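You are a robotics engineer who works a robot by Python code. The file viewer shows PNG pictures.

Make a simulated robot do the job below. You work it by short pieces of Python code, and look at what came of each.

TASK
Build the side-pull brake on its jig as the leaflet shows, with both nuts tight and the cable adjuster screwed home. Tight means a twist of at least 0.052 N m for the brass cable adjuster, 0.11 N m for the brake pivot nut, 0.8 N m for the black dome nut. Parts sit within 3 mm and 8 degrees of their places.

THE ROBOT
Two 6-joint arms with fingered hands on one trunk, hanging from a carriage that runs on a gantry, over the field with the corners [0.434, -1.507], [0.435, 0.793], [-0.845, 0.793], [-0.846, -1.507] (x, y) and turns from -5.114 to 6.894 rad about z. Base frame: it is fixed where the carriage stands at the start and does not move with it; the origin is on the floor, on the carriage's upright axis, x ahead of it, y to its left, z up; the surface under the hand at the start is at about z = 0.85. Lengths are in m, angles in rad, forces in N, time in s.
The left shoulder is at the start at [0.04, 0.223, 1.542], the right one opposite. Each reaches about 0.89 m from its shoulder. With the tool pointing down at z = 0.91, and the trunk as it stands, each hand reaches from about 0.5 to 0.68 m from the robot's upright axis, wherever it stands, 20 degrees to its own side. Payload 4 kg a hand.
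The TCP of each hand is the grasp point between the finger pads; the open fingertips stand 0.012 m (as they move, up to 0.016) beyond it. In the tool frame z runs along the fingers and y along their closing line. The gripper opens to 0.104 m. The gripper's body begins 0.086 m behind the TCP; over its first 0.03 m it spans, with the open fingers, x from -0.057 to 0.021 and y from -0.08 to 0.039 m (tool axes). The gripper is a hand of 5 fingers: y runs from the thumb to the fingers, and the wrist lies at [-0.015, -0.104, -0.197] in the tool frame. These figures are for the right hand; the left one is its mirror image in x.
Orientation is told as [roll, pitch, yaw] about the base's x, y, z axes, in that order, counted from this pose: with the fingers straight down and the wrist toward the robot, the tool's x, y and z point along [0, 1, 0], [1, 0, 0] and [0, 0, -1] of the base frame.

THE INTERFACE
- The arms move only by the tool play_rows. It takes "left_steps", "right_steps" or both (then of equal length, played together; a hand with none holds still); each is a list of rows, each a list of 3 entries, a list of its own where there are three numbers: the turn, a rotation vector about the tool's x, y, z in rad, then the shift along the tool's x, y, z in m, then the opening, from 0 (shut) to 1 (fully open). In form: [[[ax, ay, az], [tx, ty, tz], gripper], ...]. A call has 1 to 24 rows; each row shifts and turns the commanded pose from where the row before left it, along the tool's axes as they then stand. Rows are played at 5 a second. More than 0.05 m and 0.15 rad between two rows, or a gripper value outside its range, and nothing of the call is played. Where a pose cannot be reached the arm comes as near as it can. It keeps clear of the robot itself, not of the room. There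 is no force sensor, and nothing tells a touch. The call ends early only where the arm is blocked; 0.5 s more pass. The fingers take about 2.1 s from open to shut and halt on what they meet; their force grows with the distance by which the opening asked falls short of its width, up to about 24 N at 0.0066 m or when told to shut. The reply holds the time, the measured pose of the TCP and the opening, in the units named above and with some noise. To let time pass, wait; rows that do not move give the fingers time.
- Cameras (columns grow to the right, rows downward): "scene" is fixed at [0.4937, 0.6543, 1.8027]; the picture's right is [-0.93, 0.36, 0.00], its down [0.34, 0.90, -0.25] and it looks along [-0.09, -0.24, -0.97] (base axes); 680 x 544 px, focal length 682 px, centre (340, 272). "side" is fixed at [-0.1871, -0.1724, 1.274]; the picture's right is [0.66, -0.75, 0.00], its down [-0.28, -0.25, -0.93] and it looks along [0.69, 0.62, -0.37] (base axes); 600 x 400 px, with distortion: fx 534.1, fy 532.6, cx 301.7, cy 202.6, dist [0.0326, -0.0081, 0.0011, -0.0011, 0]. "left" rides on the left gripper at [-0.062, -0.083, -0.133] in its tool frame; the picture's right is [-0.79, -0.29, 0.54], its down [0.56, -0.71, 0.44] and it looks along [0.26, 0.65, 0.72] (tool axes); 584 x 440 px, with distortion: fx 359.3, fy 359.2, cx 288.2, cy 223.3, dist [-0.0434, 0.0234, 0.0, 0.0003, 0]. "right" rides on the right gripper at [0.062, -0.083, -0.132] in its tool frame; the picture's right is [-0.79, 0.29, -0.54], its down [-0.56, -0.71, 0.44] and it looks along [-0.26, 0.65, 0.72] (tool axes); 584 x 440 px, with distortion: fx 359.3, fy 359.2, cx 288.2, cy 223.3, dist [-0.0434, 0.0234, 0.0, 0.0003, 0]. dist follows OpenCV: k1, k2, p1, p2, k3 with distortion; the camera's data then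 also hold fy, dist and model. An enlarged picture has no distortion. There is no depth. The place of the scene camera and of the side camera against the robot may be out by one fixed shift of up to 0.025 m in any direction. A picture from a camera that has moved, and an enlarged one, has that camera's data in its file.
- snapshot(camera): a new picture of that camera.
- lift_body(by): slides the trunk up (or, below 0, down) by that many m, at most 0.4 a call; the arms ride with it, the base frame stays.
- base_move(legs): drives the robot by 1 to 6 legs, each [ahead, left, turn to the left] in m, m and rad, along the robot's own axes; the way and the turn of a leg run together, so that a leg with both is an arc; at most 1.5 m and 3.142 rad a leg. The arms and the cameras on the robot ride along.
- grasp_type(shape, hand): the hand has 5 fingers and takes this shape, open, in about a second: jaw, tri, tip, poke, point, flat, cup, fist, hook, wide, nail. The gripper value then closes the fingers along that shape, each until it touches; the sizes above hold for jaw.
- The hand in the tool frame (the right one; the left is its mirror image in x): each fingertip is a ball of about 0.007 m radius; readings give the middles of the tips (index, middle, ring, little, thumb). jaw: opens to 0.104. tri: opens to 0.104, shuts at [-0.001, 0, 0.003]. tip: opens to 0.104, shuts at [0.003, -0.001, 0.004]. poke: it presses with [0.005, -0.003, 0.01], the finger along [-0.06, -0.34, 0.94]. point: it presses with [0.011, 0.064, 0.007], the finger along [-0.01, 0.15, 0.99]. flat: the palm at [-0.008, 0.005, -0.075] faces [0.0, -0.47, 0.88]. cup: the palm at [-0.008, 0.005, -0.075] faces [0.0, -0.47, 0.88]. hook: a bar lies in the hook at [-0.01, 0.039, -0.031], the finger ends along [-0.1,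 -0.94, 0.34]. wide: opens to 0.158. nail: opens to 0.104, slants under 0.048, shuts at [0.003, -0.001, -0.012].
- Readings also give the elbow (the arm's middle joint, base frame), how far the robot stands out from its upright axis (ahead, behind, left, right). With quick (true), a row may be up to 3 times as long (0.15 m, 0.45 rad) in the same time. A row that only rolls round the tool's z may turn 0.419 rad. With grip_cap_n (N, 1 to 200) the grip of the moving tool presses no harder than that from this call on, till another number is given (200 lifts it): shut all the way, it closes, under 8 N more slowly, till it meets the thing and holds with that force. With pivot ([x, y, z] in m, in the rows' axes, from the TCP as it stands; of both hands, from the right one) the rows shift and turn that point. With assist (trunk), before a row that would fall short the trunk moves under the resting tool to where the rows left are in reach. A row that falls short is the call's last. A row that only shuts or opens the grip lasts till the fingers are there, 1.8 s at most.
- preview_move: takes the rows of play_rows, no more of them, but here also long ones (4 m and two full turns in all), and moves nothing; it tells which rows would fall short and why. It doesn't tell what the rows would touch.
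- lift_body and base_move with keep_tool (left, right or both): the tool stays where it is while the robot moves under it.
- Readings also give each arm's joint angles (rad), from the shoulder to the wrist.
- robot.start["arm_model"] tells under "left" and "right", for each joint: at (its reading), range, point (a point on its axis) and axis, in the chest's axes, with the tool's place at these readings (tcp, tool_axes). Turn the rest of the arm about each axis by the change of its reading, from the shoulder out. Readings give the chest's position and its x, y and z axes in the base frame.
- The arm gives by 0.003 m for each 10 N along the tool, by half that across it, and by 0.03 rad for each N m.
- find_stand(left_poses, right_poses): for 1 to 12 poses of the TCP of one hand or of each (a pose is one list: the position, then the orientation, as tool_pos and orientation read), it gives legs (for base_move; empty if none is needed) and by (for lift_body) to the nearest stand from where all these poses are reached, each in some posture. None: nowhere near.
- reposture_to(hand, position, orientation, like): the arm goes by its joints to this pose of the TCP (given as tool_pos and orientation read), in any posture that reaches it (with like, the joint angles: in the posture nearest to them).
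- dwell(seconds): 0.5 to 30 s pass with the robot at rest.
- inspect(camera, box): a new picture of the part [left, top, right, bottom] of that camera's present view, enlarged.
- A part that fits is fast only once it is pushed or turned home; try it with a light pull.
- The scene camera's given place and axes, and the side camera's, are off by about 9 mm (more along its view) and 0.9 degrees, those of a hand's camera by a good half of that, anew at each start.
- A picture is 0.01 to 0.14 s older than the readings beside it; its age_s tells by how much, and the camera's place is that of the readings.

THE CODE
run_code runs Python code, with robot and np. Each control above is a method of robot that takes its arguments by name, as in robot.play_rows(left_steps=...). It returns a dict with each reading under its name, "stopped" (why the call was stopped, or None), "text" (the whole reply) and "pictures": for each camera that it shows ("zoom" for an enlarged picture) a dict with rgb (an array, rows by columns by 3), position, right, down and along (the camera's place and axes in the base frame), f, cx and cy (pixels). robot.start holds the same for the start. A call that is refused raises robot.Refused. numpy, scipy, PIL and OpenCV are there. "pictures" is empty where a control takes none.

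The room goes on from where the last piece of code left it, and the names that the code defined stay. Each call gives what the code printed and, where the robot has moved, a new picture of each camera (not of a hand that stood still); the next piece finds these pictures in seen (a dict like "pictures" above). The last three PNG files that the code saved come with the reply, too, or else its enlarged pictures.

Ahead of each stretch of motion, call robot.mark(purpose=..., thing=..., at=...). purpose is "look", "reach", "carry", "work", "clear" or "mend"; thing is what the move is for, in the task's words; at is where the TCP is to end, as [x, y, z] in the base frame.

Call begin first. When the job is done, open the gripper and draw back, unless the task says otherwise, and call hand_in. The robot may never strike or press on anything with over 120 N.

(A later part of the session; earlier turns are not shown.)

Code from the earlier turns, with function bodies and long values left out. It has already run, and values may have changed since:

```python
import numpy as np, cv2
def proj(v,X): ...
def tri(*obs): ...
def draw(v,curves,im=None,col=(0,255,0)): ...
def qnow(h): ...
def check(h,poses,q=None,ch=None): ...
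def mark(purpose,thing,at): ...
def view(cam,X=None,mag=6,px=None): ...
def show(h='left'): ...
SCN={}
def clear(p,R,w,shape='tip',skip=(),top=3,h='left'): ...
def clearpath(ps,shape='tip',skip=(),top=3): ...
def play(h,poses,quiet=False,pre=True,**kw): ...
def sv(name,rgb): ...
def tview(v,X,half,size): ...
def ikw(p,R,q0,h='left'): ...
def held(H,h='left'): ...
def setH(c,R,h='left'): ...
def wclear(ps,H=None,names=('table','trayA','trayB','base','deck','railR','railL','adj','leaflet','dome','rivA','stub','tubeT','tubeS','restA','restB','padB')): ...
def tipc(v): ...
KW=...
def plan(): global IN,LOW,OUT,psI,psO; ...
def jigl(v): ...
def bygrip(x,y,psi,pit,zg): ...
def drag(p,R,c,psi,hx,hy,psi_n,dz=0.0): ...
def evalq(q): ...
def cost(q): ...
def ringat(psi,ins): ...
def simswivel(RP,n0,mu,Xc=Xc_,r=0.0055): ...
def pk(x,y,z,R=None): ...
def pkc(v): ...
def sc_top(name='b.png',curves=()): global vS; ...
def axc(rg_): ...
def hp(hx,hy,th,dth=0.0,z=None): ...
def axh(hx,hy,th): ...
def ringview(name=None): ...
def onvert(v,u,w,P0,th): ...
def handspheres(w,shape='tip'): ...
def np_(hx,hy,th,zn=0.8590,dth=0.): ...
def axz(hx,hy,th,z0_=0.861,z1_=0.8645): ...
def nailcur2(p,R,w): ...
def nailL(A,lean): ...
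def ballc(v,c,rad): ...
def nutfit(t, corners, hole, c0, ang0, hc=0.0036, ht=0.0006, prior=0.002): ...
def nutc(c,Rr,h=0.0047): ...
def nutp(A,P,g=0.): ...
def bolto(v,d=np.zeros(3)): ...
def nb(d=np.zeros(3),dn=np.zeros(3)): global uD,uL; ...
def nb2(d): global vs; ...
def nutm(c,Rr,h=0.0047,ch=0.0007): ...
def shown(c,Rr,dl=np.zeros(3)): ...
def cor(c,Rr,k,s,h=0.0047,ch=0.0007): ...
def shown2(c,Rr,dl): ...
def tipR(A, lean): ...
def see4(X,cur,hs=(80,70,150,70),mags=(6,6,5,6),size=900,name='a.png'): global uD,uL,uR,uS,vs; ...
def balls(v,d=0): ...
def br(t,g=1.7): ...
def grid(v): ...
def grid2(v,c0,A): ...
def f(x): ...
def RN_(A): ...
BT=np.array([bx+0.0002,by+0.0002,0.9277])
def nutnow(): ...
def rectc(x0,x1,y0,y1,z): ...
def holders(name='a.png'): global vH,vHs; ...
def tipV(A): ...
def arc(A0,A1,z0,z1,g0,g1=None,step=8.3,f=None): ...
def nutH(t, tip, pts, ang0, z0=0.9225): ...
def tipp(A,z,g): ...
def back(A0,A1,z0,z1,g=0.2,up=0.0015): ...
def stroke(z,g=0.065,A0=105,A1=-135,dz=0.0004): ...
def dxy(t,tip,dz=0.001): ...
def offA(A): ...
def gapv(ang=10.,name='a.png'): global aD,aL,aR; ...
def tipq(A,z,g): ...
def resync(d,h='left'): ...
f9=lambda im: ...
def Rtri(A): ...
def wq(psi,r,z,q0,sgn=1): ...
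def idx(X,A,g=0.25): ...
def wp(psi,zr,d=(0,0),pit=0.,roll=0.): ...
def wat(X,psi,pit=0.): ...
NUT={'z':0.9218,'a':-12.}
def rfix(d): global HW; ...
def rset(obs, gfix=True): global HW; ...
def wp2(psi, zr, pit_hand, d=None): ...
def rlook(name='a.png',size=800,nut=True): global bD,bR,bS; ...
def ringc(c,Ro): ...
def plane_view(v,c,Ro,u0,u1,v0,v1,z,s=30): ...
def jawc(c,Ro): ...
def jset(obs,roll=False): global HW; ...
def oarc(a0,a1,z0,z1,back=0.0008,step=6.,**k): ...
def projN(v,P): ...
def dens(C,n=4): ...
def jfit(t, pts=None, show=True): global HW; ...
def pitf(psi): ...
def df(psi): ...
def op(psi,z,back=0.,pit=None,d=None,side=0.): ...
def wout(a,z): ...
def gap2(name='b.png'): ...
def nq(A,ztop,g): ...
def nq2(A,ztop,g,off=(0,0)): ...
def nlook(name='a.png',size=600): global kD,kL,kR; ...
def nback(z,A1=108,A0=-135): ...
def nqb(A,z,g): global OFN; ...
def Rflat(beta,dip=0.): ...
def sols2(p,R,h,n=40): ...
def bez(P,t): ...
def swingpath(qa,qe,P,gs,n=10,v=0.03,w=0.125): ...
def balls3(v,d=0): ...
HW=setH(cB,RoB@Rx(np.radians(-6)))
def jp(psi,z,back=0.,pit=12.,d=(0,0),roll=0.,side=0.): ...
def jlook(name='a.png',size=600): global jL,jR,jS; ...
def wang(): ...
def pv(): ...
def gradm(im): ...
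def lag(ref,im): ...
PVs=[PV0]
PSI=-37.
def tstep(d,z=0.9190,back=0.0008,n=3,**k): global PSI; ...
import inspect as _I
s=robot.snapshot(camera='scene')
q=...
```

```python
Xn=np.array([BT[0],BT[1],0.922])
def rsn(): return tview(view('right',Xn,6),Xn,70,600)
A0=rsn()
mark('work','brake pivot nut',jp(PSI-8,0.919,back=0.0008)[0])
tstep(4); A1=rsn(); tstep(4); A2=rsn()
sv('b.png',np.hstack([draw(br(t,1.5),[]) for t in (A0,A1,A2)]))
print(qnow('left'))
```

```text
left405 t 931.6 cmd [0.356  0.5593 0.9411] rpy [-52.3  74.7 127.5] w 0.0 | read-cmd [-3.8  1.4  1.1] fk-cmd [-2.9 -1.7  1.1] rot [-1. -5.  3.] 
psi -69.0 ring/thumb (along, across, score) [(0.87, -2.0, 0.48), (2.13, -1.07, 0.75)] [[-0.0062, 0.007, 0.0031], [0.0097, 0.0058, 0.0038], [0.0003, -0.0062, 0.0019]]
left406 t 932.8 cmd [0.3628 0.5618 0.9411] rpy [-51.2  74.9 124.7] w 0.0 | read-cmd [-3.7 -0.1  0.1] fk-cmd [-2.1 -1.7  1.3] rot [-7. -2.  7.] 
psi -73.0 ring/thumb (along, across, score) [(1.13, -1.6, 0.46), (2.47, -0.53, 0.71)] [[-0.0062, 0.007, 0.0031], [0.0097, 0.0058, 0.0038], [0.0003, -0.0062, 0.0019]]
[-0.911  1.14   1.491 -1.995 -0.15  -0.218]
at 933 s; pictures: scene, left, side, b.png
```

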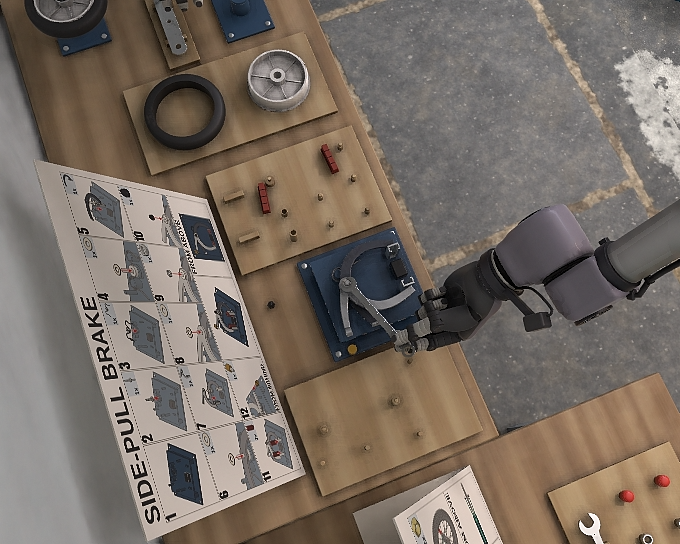

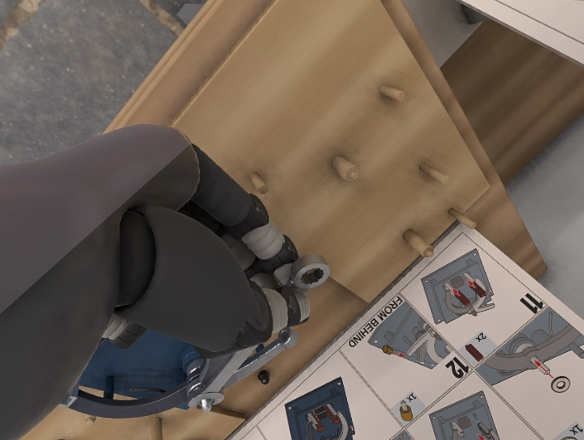

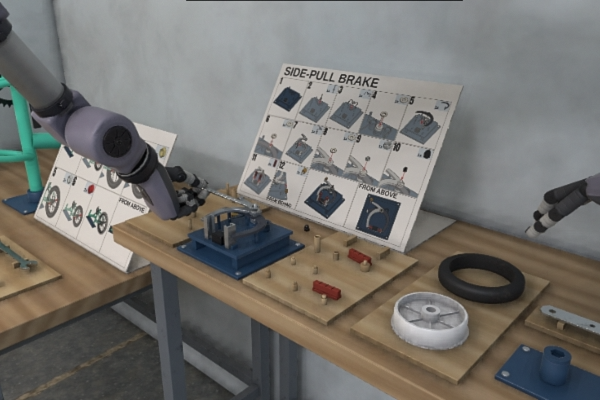

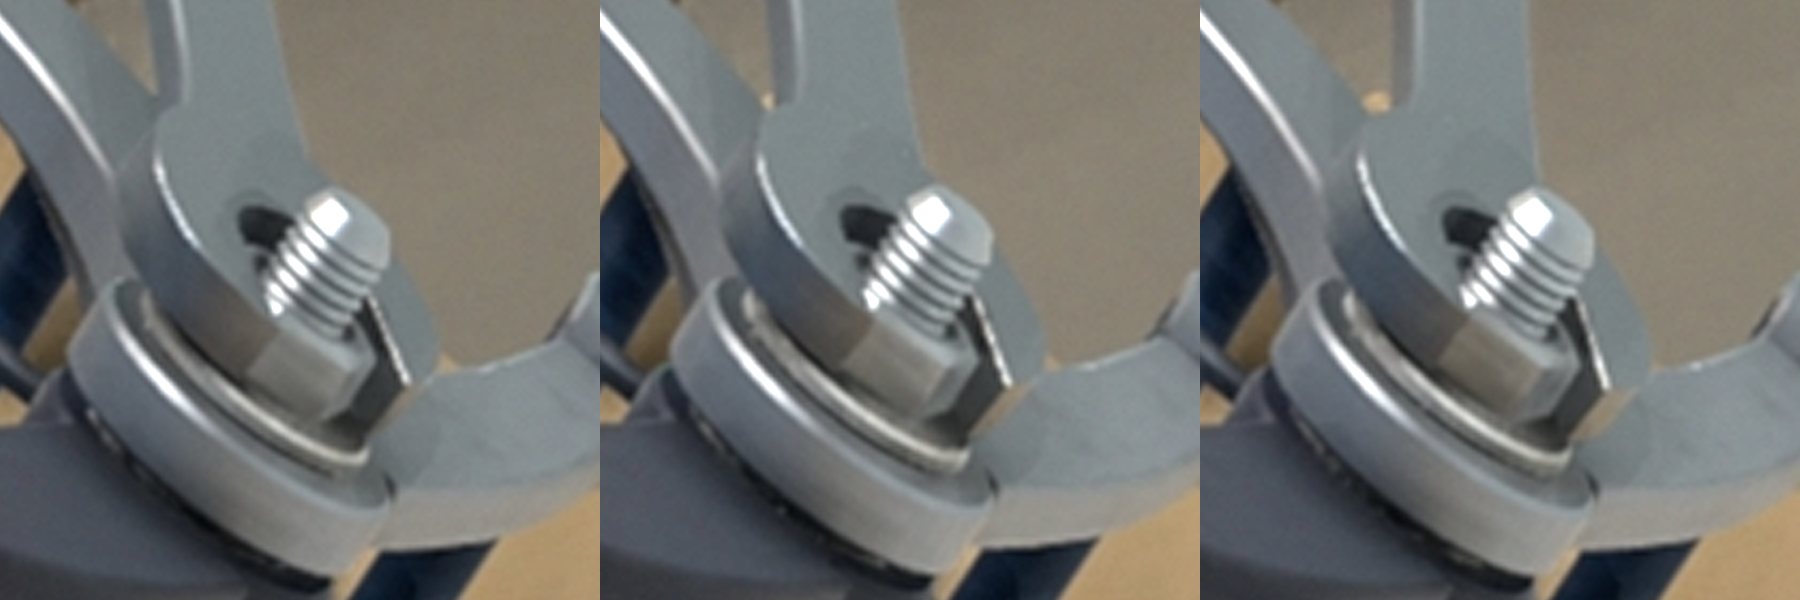

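```python
s=robot.snapshot(camera='side'); print([k for k in s.keys()]); print(s['text'][:1500])
```

```text
['stopped', 'text', 'taken', 'pictures']
taken
at 933 s; pictures: none, as the robot has not moved
```

```python
def avg(n=6,pr=True):
    P=[];Q=[];O=[];F=[]
    for i in range(n):
        r=robot.dwell(seconds=0.5); 
        if i==0 and pr: print({k:(v if not isinstance(v,dict) else list(v.keys())) for k,v in r.items() if k not in('text','pictures')})
        P.append(r)
    return P
P=avg(1)
print(P[0]['text'][:1500])
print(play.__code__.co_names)
```

```text
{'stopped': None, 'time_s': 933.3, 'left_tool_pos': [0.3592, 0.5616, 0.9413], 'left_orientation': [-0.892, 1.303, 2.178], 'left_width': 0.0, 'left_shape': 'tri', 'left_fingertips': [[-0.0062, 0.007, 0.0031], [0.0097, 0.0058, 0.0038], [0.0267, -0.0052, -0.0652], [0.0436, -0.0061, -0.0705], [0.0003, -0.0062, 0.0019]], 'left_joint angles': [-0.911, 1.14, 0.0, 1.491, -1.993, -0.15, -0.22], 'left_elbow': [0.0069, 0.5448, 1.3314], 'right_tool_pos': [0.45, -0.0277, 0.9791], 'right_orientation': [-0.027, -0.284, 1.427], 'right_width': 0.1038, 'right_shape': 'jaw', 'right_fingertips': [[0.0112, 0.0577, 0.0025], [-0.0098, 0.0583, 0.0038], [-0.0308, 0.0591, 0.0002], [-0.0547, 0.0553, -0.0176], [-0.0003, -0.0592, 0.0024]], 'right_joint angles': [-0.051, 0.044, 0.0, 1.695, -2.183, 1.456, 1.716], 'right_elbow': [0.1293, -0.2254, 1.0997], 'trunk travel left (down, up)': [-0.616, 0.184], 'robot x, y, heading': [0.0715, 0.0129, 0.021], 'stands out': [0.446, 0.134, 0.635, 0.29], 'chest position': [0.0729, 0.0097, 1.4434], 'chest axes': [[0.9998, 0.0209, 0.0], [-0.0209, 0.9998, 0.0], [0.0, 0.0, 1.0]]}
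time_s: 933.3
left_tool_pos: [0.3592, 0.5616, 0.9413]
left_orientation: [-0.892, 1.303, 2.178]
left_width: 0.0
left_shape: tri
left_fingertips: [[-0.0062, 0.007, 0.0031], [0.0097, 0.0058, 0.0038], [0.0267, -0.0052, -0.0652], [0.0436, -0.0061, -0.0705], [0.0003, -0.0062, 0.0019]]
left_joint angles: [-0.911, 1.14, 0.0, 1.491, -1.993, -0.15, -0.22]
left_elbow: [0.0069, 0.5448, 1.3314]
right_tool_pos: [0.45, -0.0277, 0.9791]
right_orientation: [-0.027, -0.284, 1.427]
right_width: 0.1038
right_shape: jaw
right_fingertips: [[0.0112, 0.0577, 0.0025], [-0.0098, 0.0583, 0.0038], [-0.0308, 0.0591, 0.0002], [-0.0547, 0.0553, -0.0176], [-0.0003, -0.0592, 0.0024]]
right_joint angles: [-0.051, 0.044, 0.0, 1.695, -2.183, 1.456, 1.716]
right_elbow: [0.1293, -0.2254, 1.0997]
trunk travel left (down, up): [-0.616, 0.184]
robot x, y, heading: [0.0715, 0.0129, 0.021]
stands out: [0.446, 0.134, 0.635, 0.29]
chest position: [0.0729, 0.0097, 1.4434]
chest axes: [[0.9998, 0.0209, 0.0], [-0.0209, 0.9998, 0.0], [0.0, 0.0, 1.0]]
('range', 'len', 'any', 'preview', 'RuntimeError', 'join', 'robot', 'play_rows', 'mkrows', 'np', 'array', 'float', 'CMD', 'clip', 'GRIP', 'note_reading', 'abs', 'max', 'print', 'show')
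at 933 s; pictures: scene, side
```

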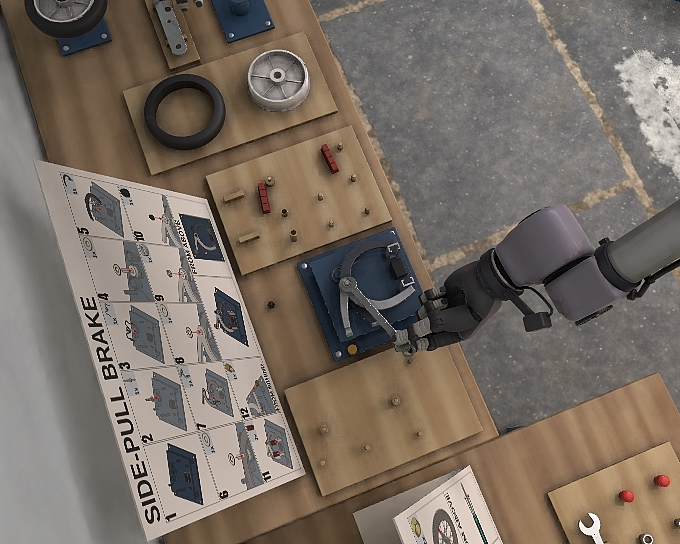

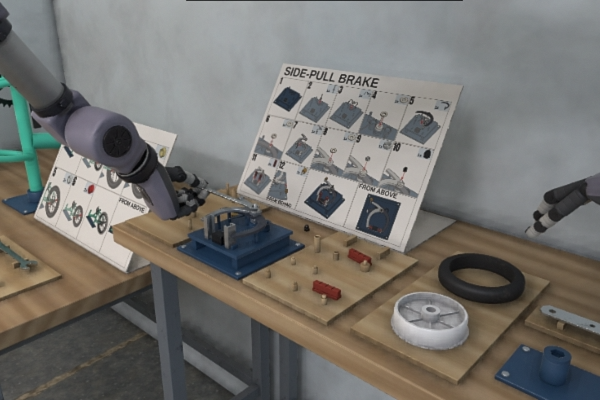

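```python
mark('work','brake pivot nut',jp(PSI+5,0.919,back=0.0008)[0])
tstep(-5); A3=rsn()
jlook('a.png')
sv('b.png',np.hstack([draw(br(t,1.5),[]) for t in (A1,A2,A3)]))
print(qnow('left'))
```

```text
left407 t 934.3 cmd [0.3543 0.5586 0.9411] rpy [-50.8  74.5 129.8] w 0.0 | read-cmd [-2.8  1.3  1. ] fk-cmd [-2.5 -1.7  1.5] rot [-3.  3.  1.] 
psi -68.0 ring/thumb (along, across, score) [(0.47, -1.87, 0.5), (1.73, -0.93, 0.74)] [[-0.0062, 0.007, 0.0031], [0.0097, 0.0058, 0.0038], [0.0003, -0.0062, 0.0019]]
[-0.937  1.047  1.527 -1.552 -0.18  -0.693]
at 934 s; pictures: scene, left, side, a.png, b.png
```

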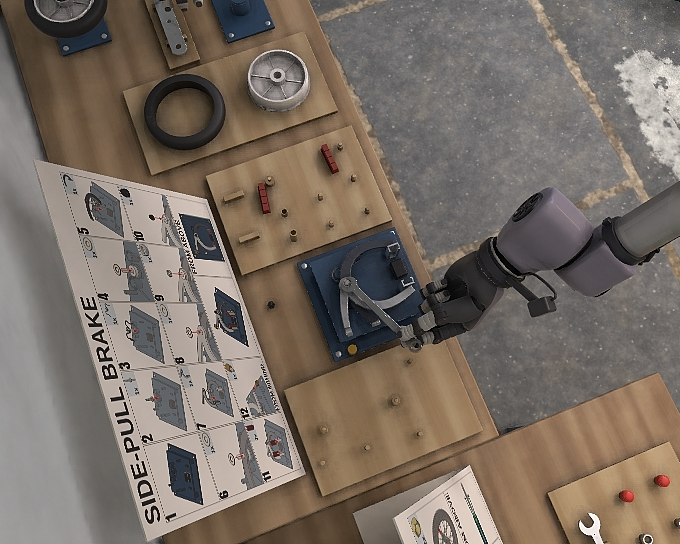

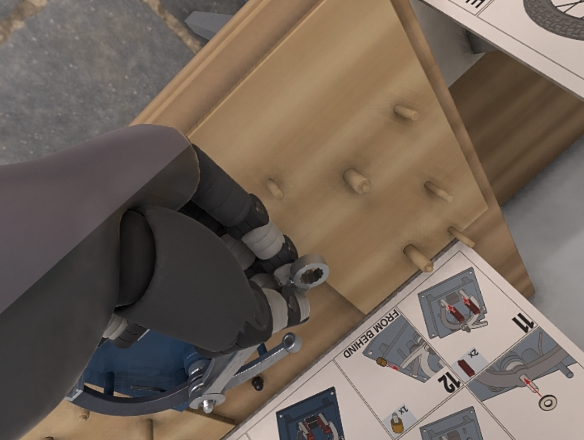

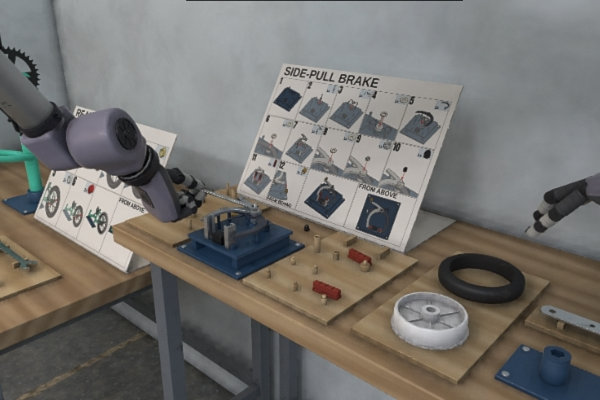

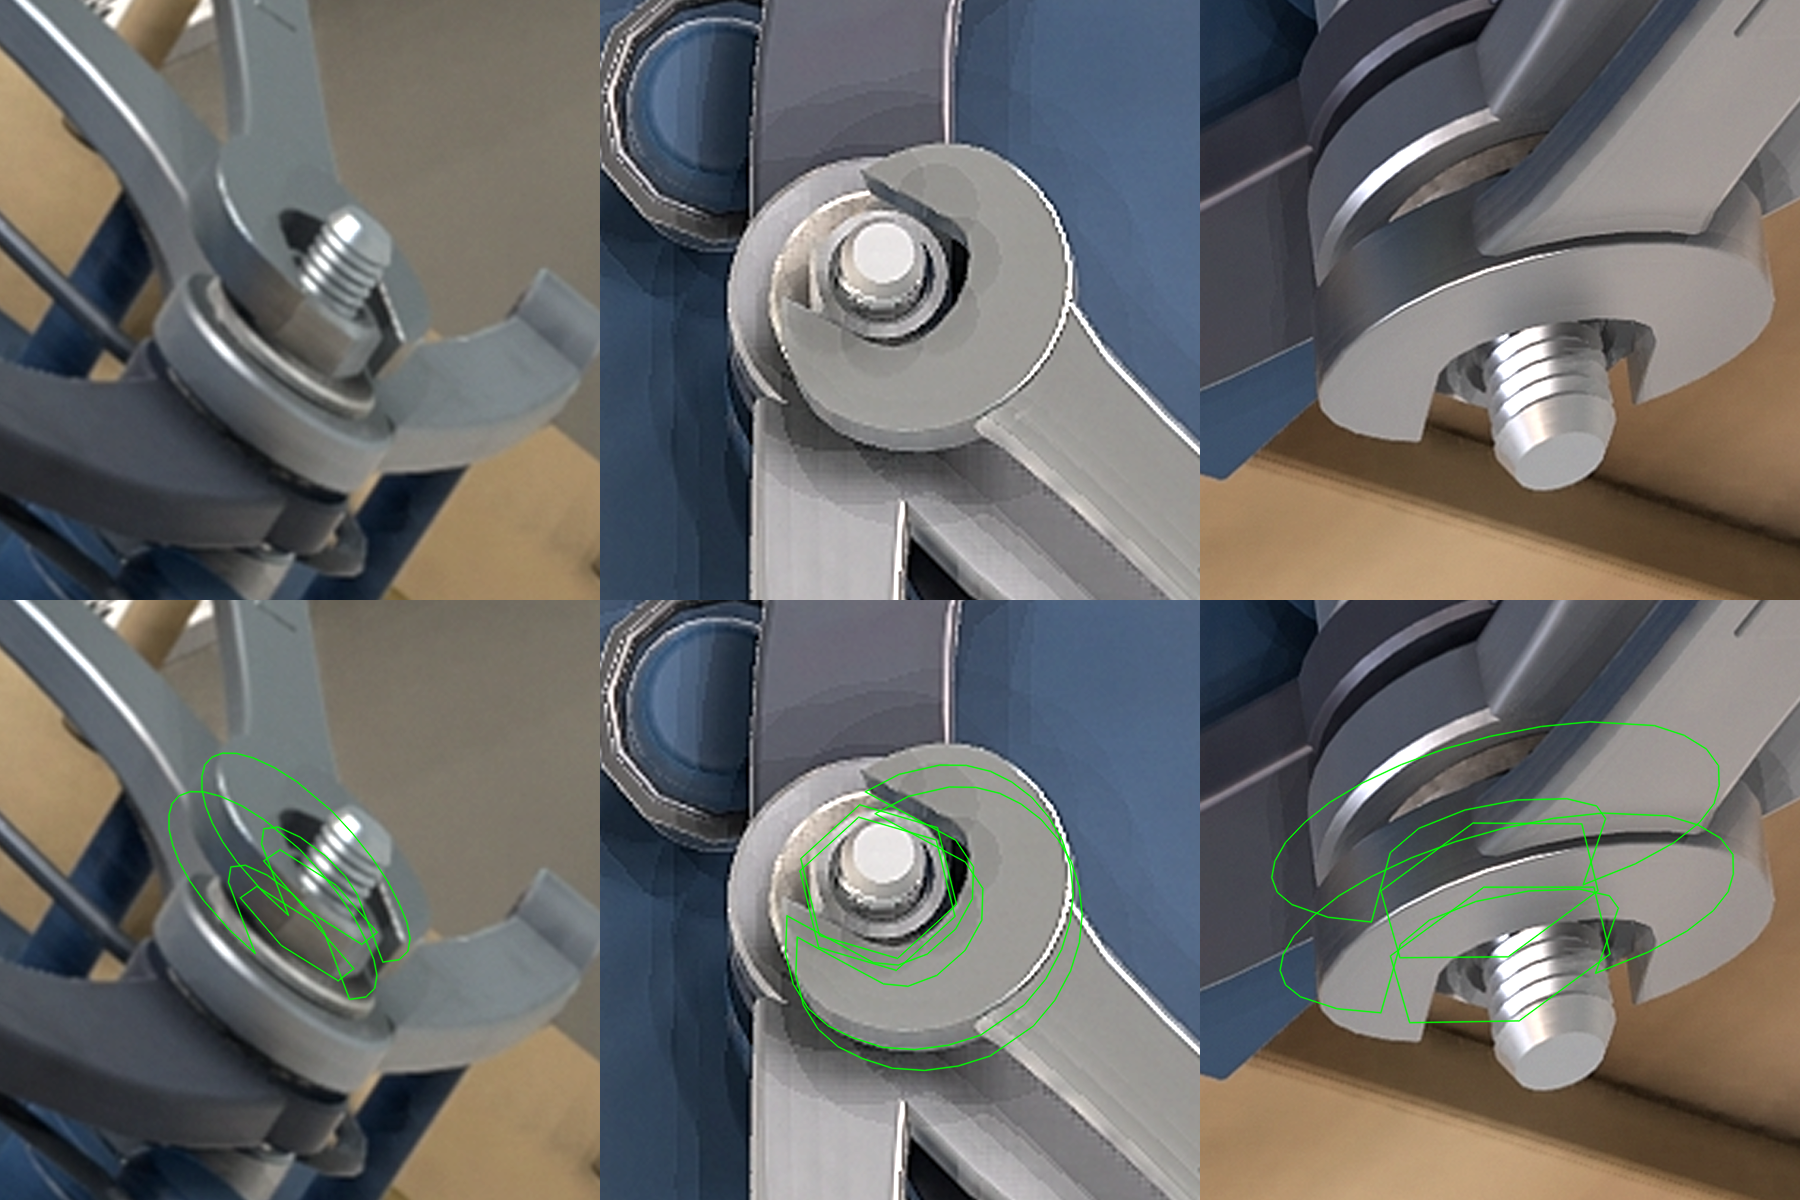

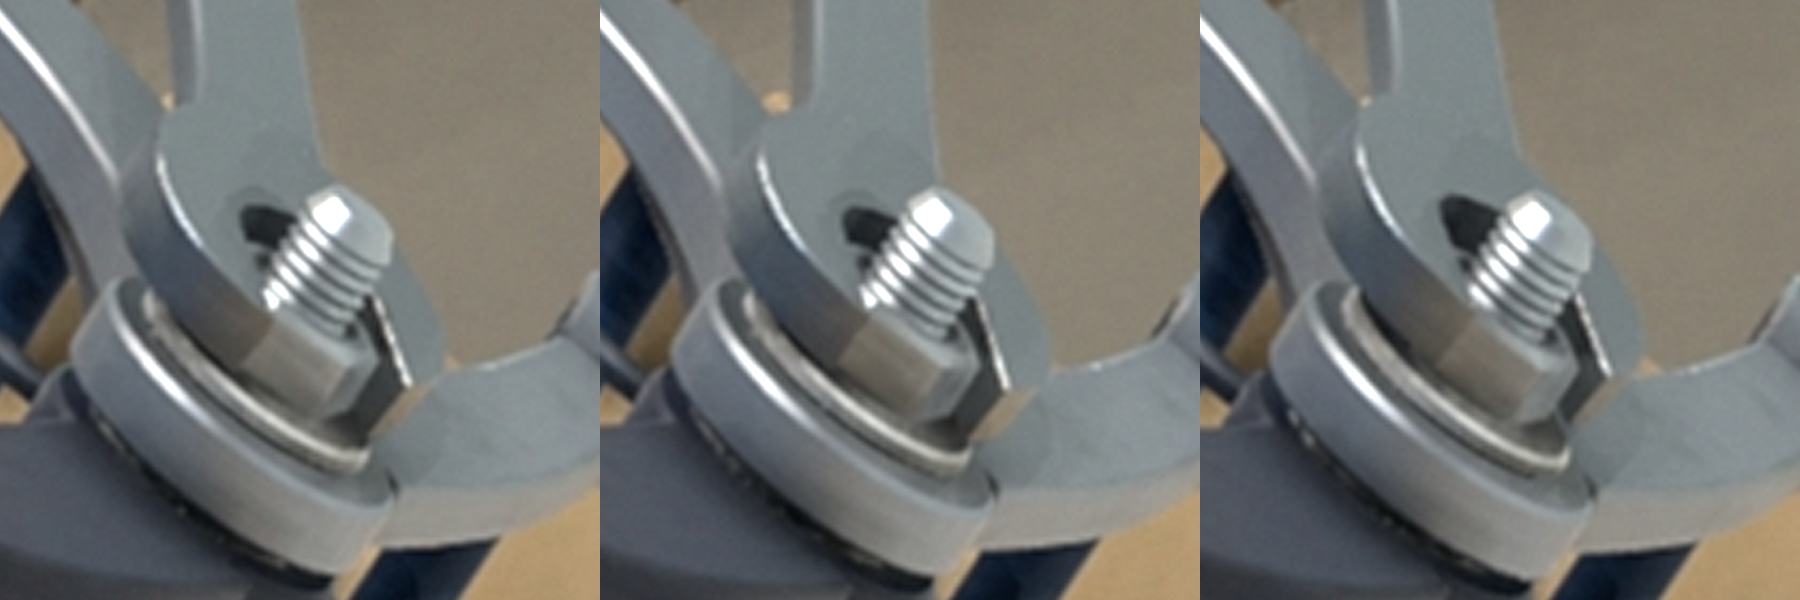

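```python
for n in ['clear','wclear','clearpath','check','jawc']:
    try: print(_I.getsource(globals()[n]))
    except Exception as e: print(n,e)
q=qnow('left')
for ps in range(-64,66,8):
    out=[]
    for pit in (12,16):
        p,R,_=jp(ps,0.919,back=0.0008,pit=pit)
        out.append(clear(p,R,0.003,'tri',skip=('wrench','ring'))[0])
    p,R,_=jp(ps,0.919,back=0.0008); q=ikw(p,R,q,'left')
    print(ps,out,None if q is None else np.round(q,2))
```

```text
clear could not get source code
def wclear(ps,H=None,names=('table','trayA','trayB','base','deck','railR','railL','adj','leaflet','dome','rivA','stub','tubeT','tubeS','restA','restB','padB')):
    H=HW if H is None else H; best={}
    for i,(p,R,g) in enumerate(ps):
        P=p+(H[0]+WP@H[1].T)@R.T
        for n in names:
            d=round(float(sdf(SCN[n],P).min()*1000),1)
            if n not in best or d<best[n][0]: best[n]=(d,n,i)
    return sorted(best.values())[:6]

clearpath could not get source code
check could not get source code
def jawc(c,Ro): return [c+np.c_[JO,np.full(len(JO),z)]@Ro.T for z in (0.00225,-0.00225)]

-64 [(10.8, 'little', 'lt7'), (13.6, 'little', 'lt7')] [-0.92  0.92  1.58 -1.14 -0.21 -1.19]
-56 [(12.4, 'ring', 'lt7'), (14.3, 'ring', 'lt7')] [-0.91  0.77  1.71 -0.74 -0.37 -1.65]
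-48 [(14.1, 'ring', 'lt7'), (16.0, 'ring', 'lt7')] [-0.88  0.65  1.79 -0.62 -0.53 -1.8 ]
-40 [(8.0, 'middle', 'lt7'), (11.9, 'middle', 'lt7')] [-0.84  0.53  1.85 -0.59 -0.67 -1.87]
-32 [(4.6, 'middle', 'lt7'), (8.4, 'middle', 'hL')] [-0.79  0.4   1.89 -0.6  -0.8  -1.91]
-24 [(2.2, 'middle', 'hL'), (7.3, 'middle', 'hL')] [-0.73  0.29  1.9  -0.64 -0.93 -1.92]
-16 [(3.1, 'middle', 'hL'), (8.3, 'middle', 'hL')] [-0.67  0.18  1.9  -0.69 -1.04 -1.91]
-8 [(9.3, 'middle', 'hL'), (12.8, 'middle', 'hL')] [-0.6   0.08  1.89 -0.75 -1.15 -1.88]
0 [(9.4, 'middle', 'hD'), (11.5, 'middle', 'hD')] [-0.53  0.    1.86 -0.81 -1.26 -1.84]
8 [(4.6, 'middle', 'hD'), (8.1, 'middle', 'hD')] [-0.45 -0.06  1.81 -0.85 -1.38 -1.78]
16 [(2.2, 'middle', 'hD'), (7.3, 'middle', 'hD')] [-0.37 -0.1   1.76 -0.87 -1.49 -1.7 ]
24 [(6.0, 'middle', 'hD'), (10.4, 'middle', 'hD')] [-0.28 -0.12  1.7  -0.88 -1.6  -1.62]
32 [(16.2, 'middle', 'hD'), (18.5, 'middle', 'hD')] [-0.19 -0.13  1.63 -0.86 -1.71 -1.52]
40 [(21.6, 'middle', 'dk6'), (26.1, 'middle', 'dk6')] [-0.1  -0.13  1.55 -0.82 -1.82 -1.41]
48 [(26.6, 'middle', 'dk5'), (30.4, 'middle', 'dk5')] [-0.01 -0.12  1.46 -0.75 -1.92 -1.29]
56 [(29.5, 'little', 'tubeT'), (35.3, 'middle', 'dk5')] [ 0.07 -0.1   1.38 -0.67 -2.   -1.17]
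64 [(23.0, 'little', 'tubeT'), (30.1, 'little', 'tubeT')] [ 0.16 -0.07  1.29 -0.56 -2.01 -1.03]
at 934 s; pictures: none, as the robot has not moved
```

```python
ps=[jp(PSI,0.919,back=b,side=0.0003) for b in (0.003,0.007,0.011,0.0145)]
angs=np.r_[np.linspace(PSI,52,22)[1:]]
ps+=[jp(a,0.919+0.0025*np.sin(np.pi*(a-PSI)/(52-PSI)),back=0.015,pit=12+2*min(1,(a-PSI)/20)) for a in angs]
ps+=[ps[-1]]
print(clearpath(ps,'tri',skip=('wrench','ring')))
print([n for n in SCN])
print(wclear(ps,names=[n for n in SCN if n not in('wrench','ring')]))
print(check('left',ps) is not None)
```

```text
[(13.8, 'little', 'lt7', 0), (15.3, 'middle', 'hD', 18), (15.5, 'middle', 'hL', 11)]
['table', 'trayA', 'trayB', 'base', 'deck', 'railR', 'railL', 'boss', 'bigR', 'bigL', 'block', 'wall', 'adj', 'post1', 'post2', 'post3', 'post4', 'tubeS', 'tubeT', 'pegS', 'pegD', 'pegD2', 'peg0', 'peg1', 'peg2', 'peg3', 'peg4', 'leaflet', 'leaflet2', 'padB', 'padF', 'rivA', 'dome', 'bolt', 'rivF', 'trayW', 'hub', 'hD', 'dk0', 'dk1', 'dk2', 'dk3', 'dk4', 'dk5', 'dk6', 'dk7', 'dkt', 'dkt2', 'lt0', 'lt1', 'lt2', 'lt3', 'lt4', 'lt5', 'lt6', 'lt7', 'lev', 'eye', 'hL', 'wheel', 'restA', 'restB', 'stub', 'wrench', 'ring']
[(-0.8, 'lev', 3), (-0.8, 'lt0', 4), (-0.5, 'lt1', 5), (0.1, 'hub', 24), (2.4, 'lt2', 3), (3.6, 'bolt', 1)]
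True
at 934 s; pictures: none, as the robot has not moved
```

```python
ps=[jp(PSI,z,back=b,side=0.0003) for b,z in ((0.003,0.9195),(0.007,0.9205),(0.011,0.9215),(0.0145,0.922))]
tt=np.linspace(0,1,23)[1:]; tt=tt*tt*(3-2*tt)*0.5+0.5*tt
ps+=[jp(PSI+(52-PSI)*t,0.922-0.001*max(0,(t-0.8)/0.2),back=0.015-0.002*max(0,(t-0.8)/0.2),pit=12+1*min(1,t*6)) for t in tt]
ps+=[ps[-1]]
print(wclear(ps,names=[n for n in SCN if n not in('wrench','ring')]))
mark('work','brake pivot nut',ps[-1][0])
play('left',ps); PSI=52.
NUT['a']=-53.0
jlook('a.png')
```

```text
[(0.7, 'hub', 0), (1.4, 'lt0', 7), (1.6, 'lt1', 7), (2.2, 'lev', 3), (3.6, 'bolt', 1), (4.7, 'lt2', 7)]
left409 t 940.5 cmd [0.3278 0.3682 0.9449] rpy [ -50.8   73.6 -110. ] w 0.0 | read-cmd [-1.1 -0.9  3. ] fk-cmd [-0.9 -2.4  2.4] rot [ 1. -5.  6.]
at 941 s; pictures: scene, left, side, a.png
```

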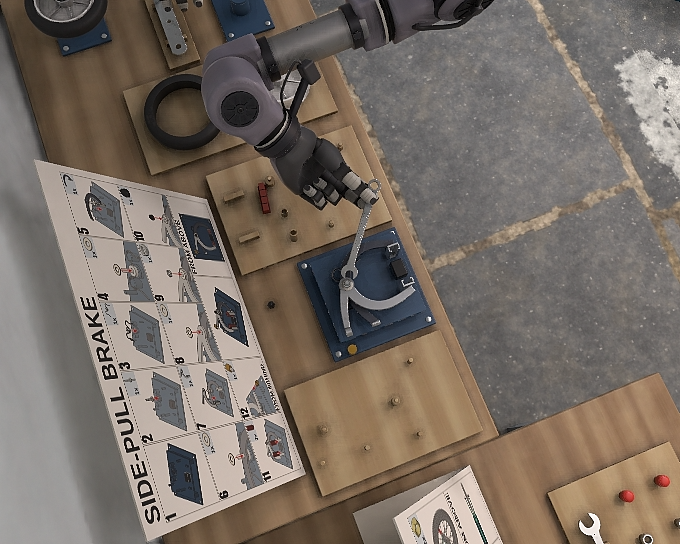

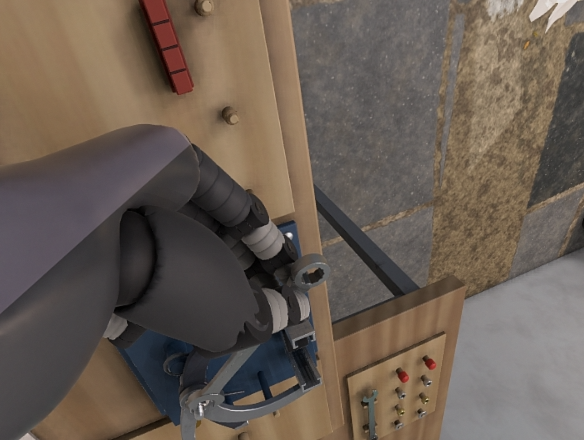

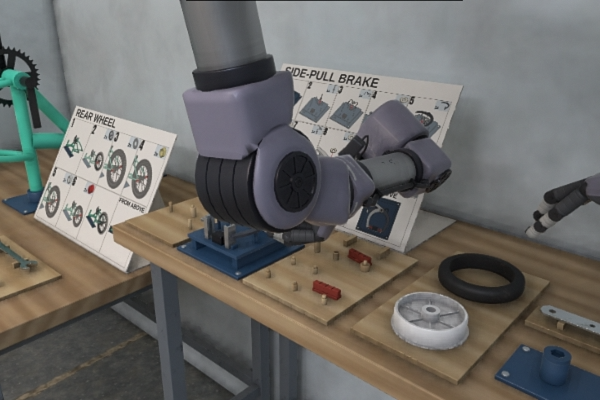

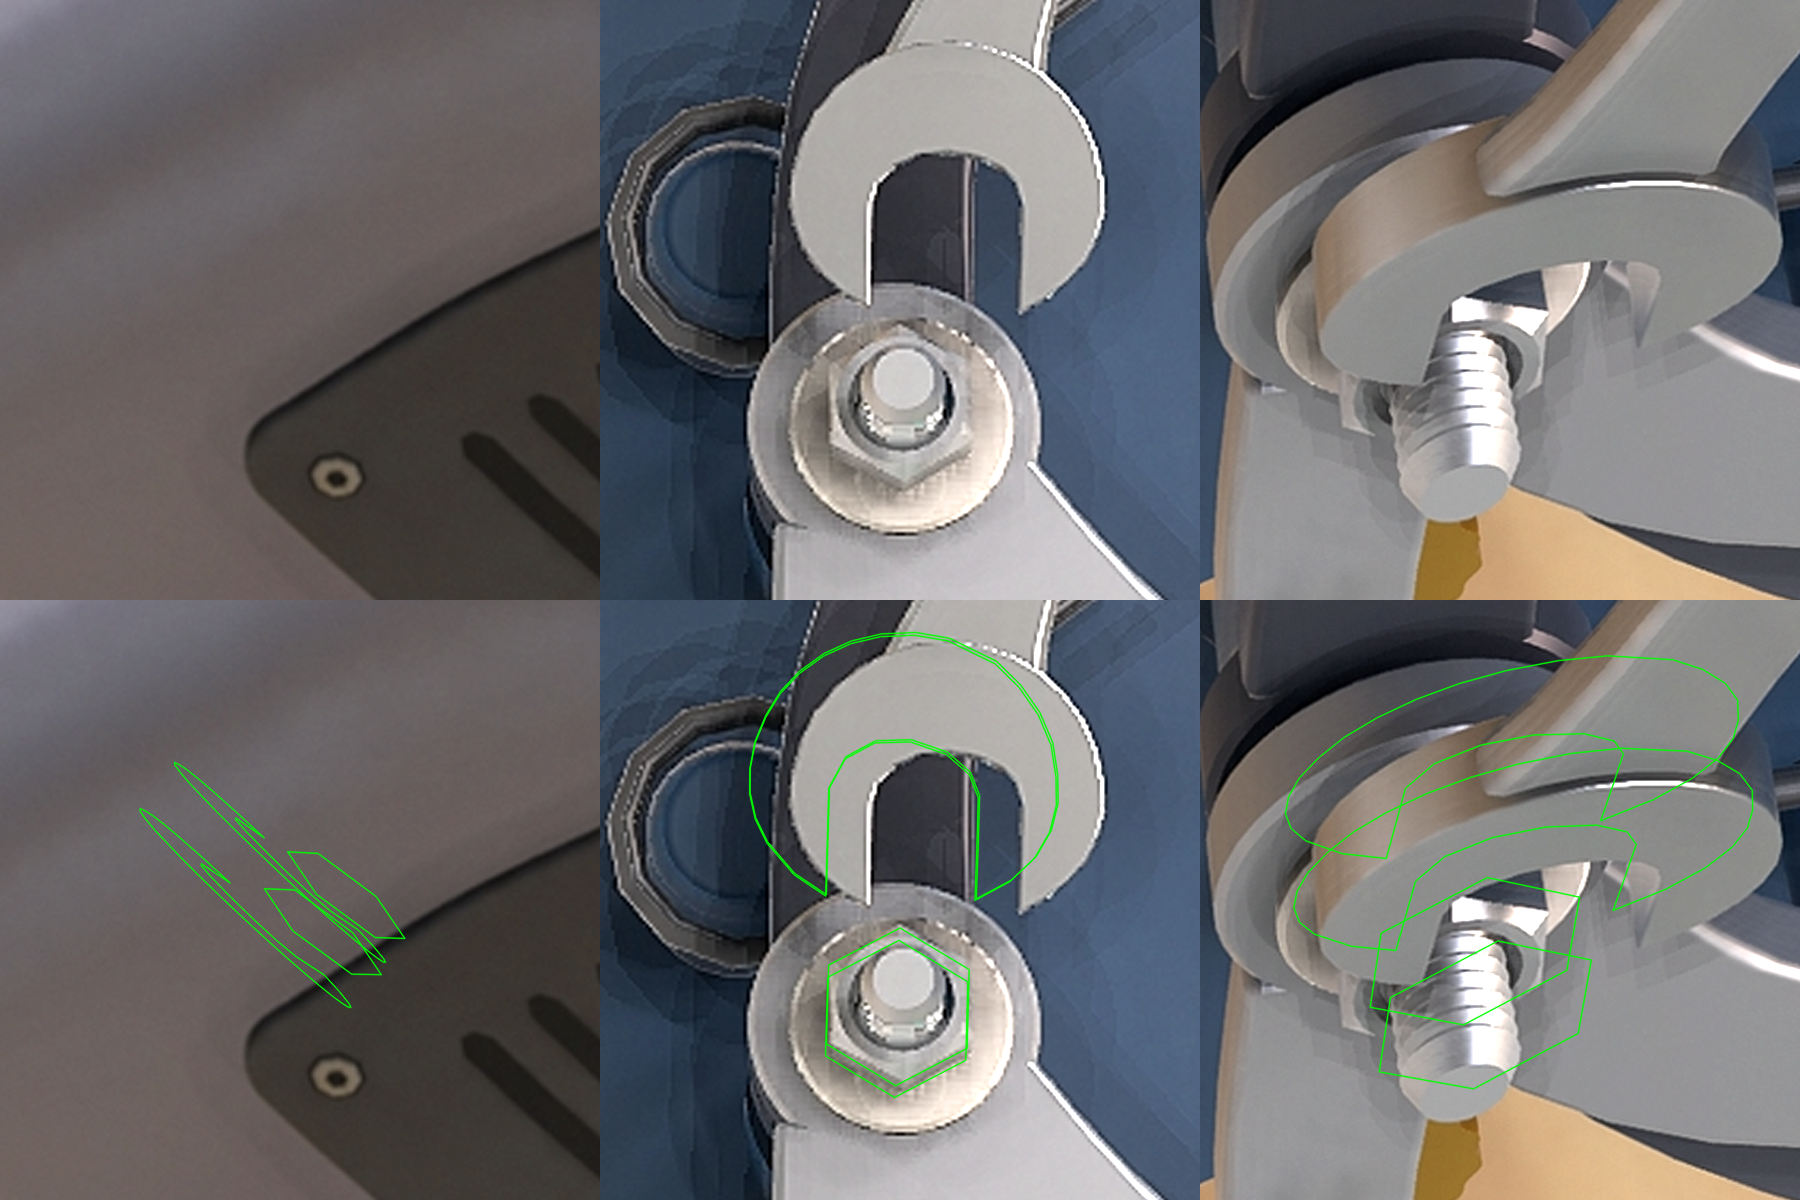

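```python
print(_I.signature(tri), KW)
c,Ro=held(HW)
for k in ('tp','tm'): print(k,np.round(proj(jS,c+Ro@KW[k])),np.round(proj(jL,c+Ro@KW[k])))
def jrel(bS,bL,pS,pL,mS,mL,va=None,vb=None):
    va=va or jS; vb=vb or jL
    def t(a,b):
        o=tri([(va,*a),(vb,*b)]); return np.array(o[0] if isinstance(o,tuple) else o)
    B=t(bS,bL); Pp=t(pS,pL); Pm=t(mS,mL); c,Ro=held(HW)
    ep=Pp-B+BT-(c+Ro@KW['tp']); em=Pm-B+BT-(c+Ro@KW['tm']); e=(ep+em)/2
    f=np.radians(PSI+15); ee=np.array([np.cos(f),np.sin(f),0]); n=np.array([-ee[1],ee[0],0])
    print('B-BT',((B-BT)*1e3).round(1),'ep',(ep*1e3).round(1),'em',(em*1e3).round(1),'in,side,z',np.round([e@ee*1e3,e@n*1e3,e[2]*1e3],1)); return e
e=jrel((303,378),(263,493),(422,314),(438,347),(268,303),(226,385))
```

```text
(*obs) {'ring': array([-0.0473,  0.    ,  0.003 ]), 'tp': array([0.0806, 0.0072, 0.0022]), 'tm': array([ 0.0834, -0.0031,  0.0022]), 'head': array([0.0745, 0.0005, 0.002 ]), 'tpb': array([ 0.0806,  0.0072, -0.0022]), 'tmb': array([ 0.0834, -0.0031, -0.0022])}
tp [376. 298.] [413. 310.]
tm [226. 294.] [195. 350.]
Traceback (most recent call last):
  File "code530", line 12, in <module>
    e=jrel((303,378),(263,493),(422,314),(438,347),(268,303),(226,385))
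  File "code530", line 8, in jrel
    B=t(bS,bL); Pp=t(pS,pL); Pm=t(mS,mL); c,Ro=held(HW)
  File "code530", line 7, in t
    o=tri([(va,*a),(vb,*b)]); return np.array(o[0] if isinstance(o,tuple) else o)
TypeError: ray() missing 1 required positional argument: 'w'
at 941 s; pictures: none, as the robot has not moved
```

```python
def jrel(bS,bL,pS,pL,mS,mL,va=None,vb=None):
    va=va or jS; vb=vb or jL
    def t(a,b):
        o=tri((va,*a),(vb,*b)); return np.array(o[0] if isinstance(o,tuple) else o)
    B=t(bS,bL); Pp=t(pS,pL); Pm=t(mS,mL); c,Ro=held(HW)
    ep=Pp-B+BT-(c+Ro@KW['tp']); em=Pm-B+BT-(c+Ro@KW['tm']); e=(ep+em)/2
    f=np.radians(PSI+15); ee=np.array([np.cos(f),np.sin(f),0]); n=np.array([-ee[1],ee[0],0])
    print('B-BT',((B-BT)*1e3).round(1),'ep',(ep*1e3).round(1),'em',(em*1e3).round(1),'in,side,z',np.round([e@ee*1e3,e@n*1e3,e[2]*1e3],1)); return e
e=jrel((303,378),(263,493),(422,314),(438,347),(268,303),(226,385))
```

```text
B-BT [ 0.6 -1.1 -2.1] ep [-2.1  3.4  3.3] em [-2.2  3.   3.5] in,side,z [2.1 3.2 3.4]
at 941 s; pictures: none, as the robot has not moved
```

```python
c,Ro=held(HW); resync([-0.001,-0.0008,0.0026]); HW=setH(c+e,Ro)
ps=[jp(52,z,back=b,pit=13,side=s) for z,b,s in ((0.9228,0.011,0.0016),(0.9208,0.0105,0.0002),(0.9200,0.009,0),(0.9199,0.0075,0),(0.9199,0.0075,0))]
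print(wclear(ps,names=[n for n in SCN if n not in('wrench','ring')]), clearpath(ps,'tri',skip=('wrench','ring')))
mark('work','brake pivot nut',ps[-1][0])
play('left',ps); jlook('a.png')
```

```text
[(0.9, 'hub', 3), (1.2, 'lt0', 3), (2.6, 'bolt', 3), (6.1, 'lt1', 3), (6.6, 'lev', 3), (8.0, 'dkt', 3)] [(36.4, 'ring', 'peg2', 2), (38.5, 'ring', 'peg1', 3), (39.0, 'middle', 'dk5', 3)]
left410 t 941.6 cmd [0.3311 0.3693 0.943 ] rpy [ -51.    73.5 -110. ] w 0.0 | read-cmd [-1.8 -1.2 -2.7] fk-cmd [-0.6 -1.5 -0.7] rot [-1. -4.  9.]
at 942 s; pictures: scene, left, side, a.png
```

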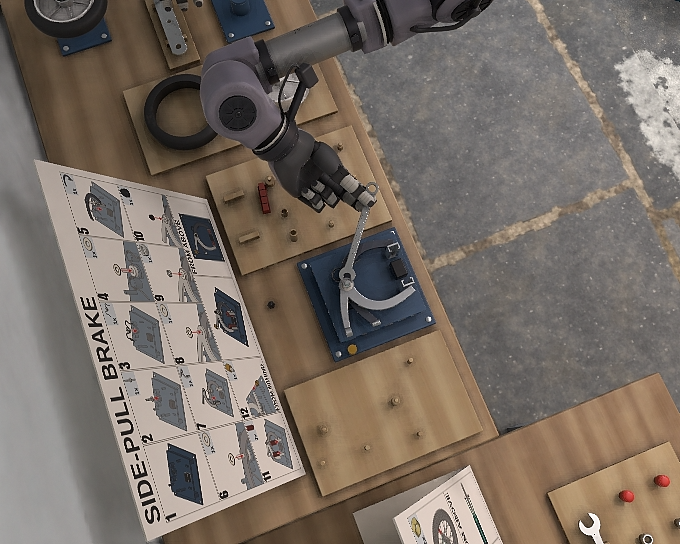

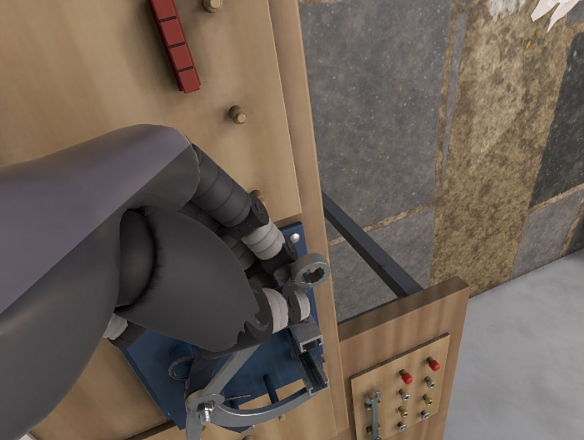

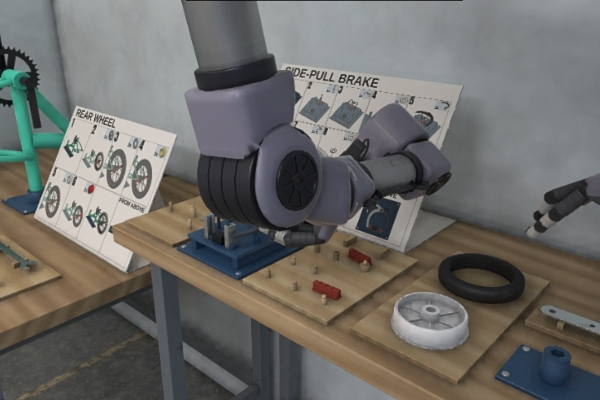

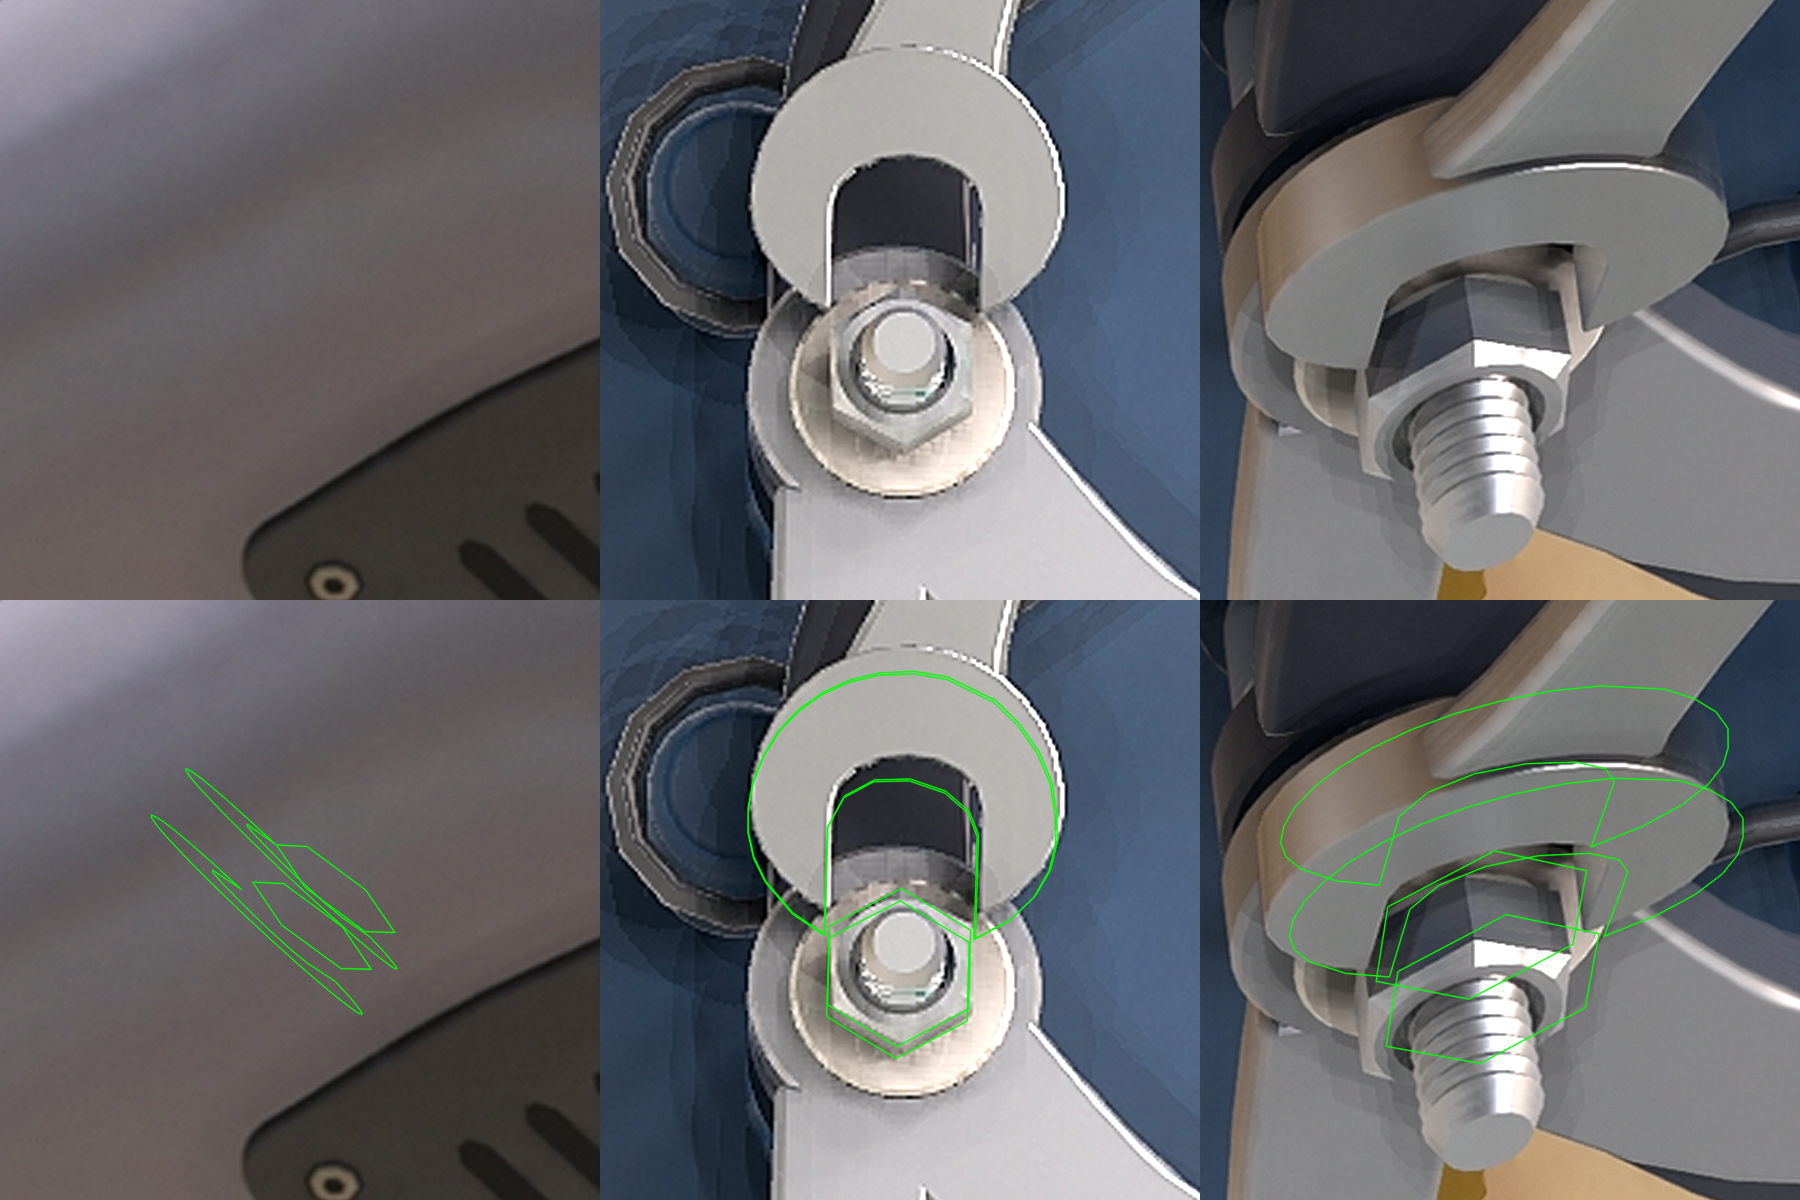

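```python
e=jrel((303,340),(285,540),(380,314),(385,330),(230,306),(168,368))
```

```text
B-BT [ 0.9 -0.3  1.2] ep [-1.1 -1.3 -0.7] em [-1.2 -1.5 -0.7] in,side,z [-1.7  0.5 -0.7]
at 942 s; pictures: none, as the robot has not moved
```

```python
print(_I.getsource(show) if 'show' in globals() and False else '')
c,Ro=held(HW); f=np.radians(PSI+15); ee=np.array([np.cos(f),np.sin(f),0]); nn=np.array([-ee[1],ee[0],0])
HW=setH(c-0.0012*ee+0.0002*nn+[0,0,-0.0005],Ro)
ps=[jp(52,0.9196,back=b,pit=13) for b in (0.006,0.003,0.001,0.0003,0.0003)]
mark('work','brake pivot nut',ps[-1][0])
r=play('left',ps); print(type(r), [k for k in r][:8] if isinstance(r,dict) else '')
jlook('a.png')
```

```text
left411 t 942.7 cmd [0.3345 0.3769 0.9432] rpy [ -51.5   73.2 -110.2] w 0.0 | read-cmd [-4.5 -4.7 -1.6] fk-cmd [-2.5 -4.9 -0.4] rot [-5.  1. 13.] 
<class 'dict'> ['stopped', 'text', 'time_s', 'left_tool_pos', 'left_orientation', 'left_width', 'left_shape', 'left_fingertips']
at 943 s; pictures: scene, side, a.png
```

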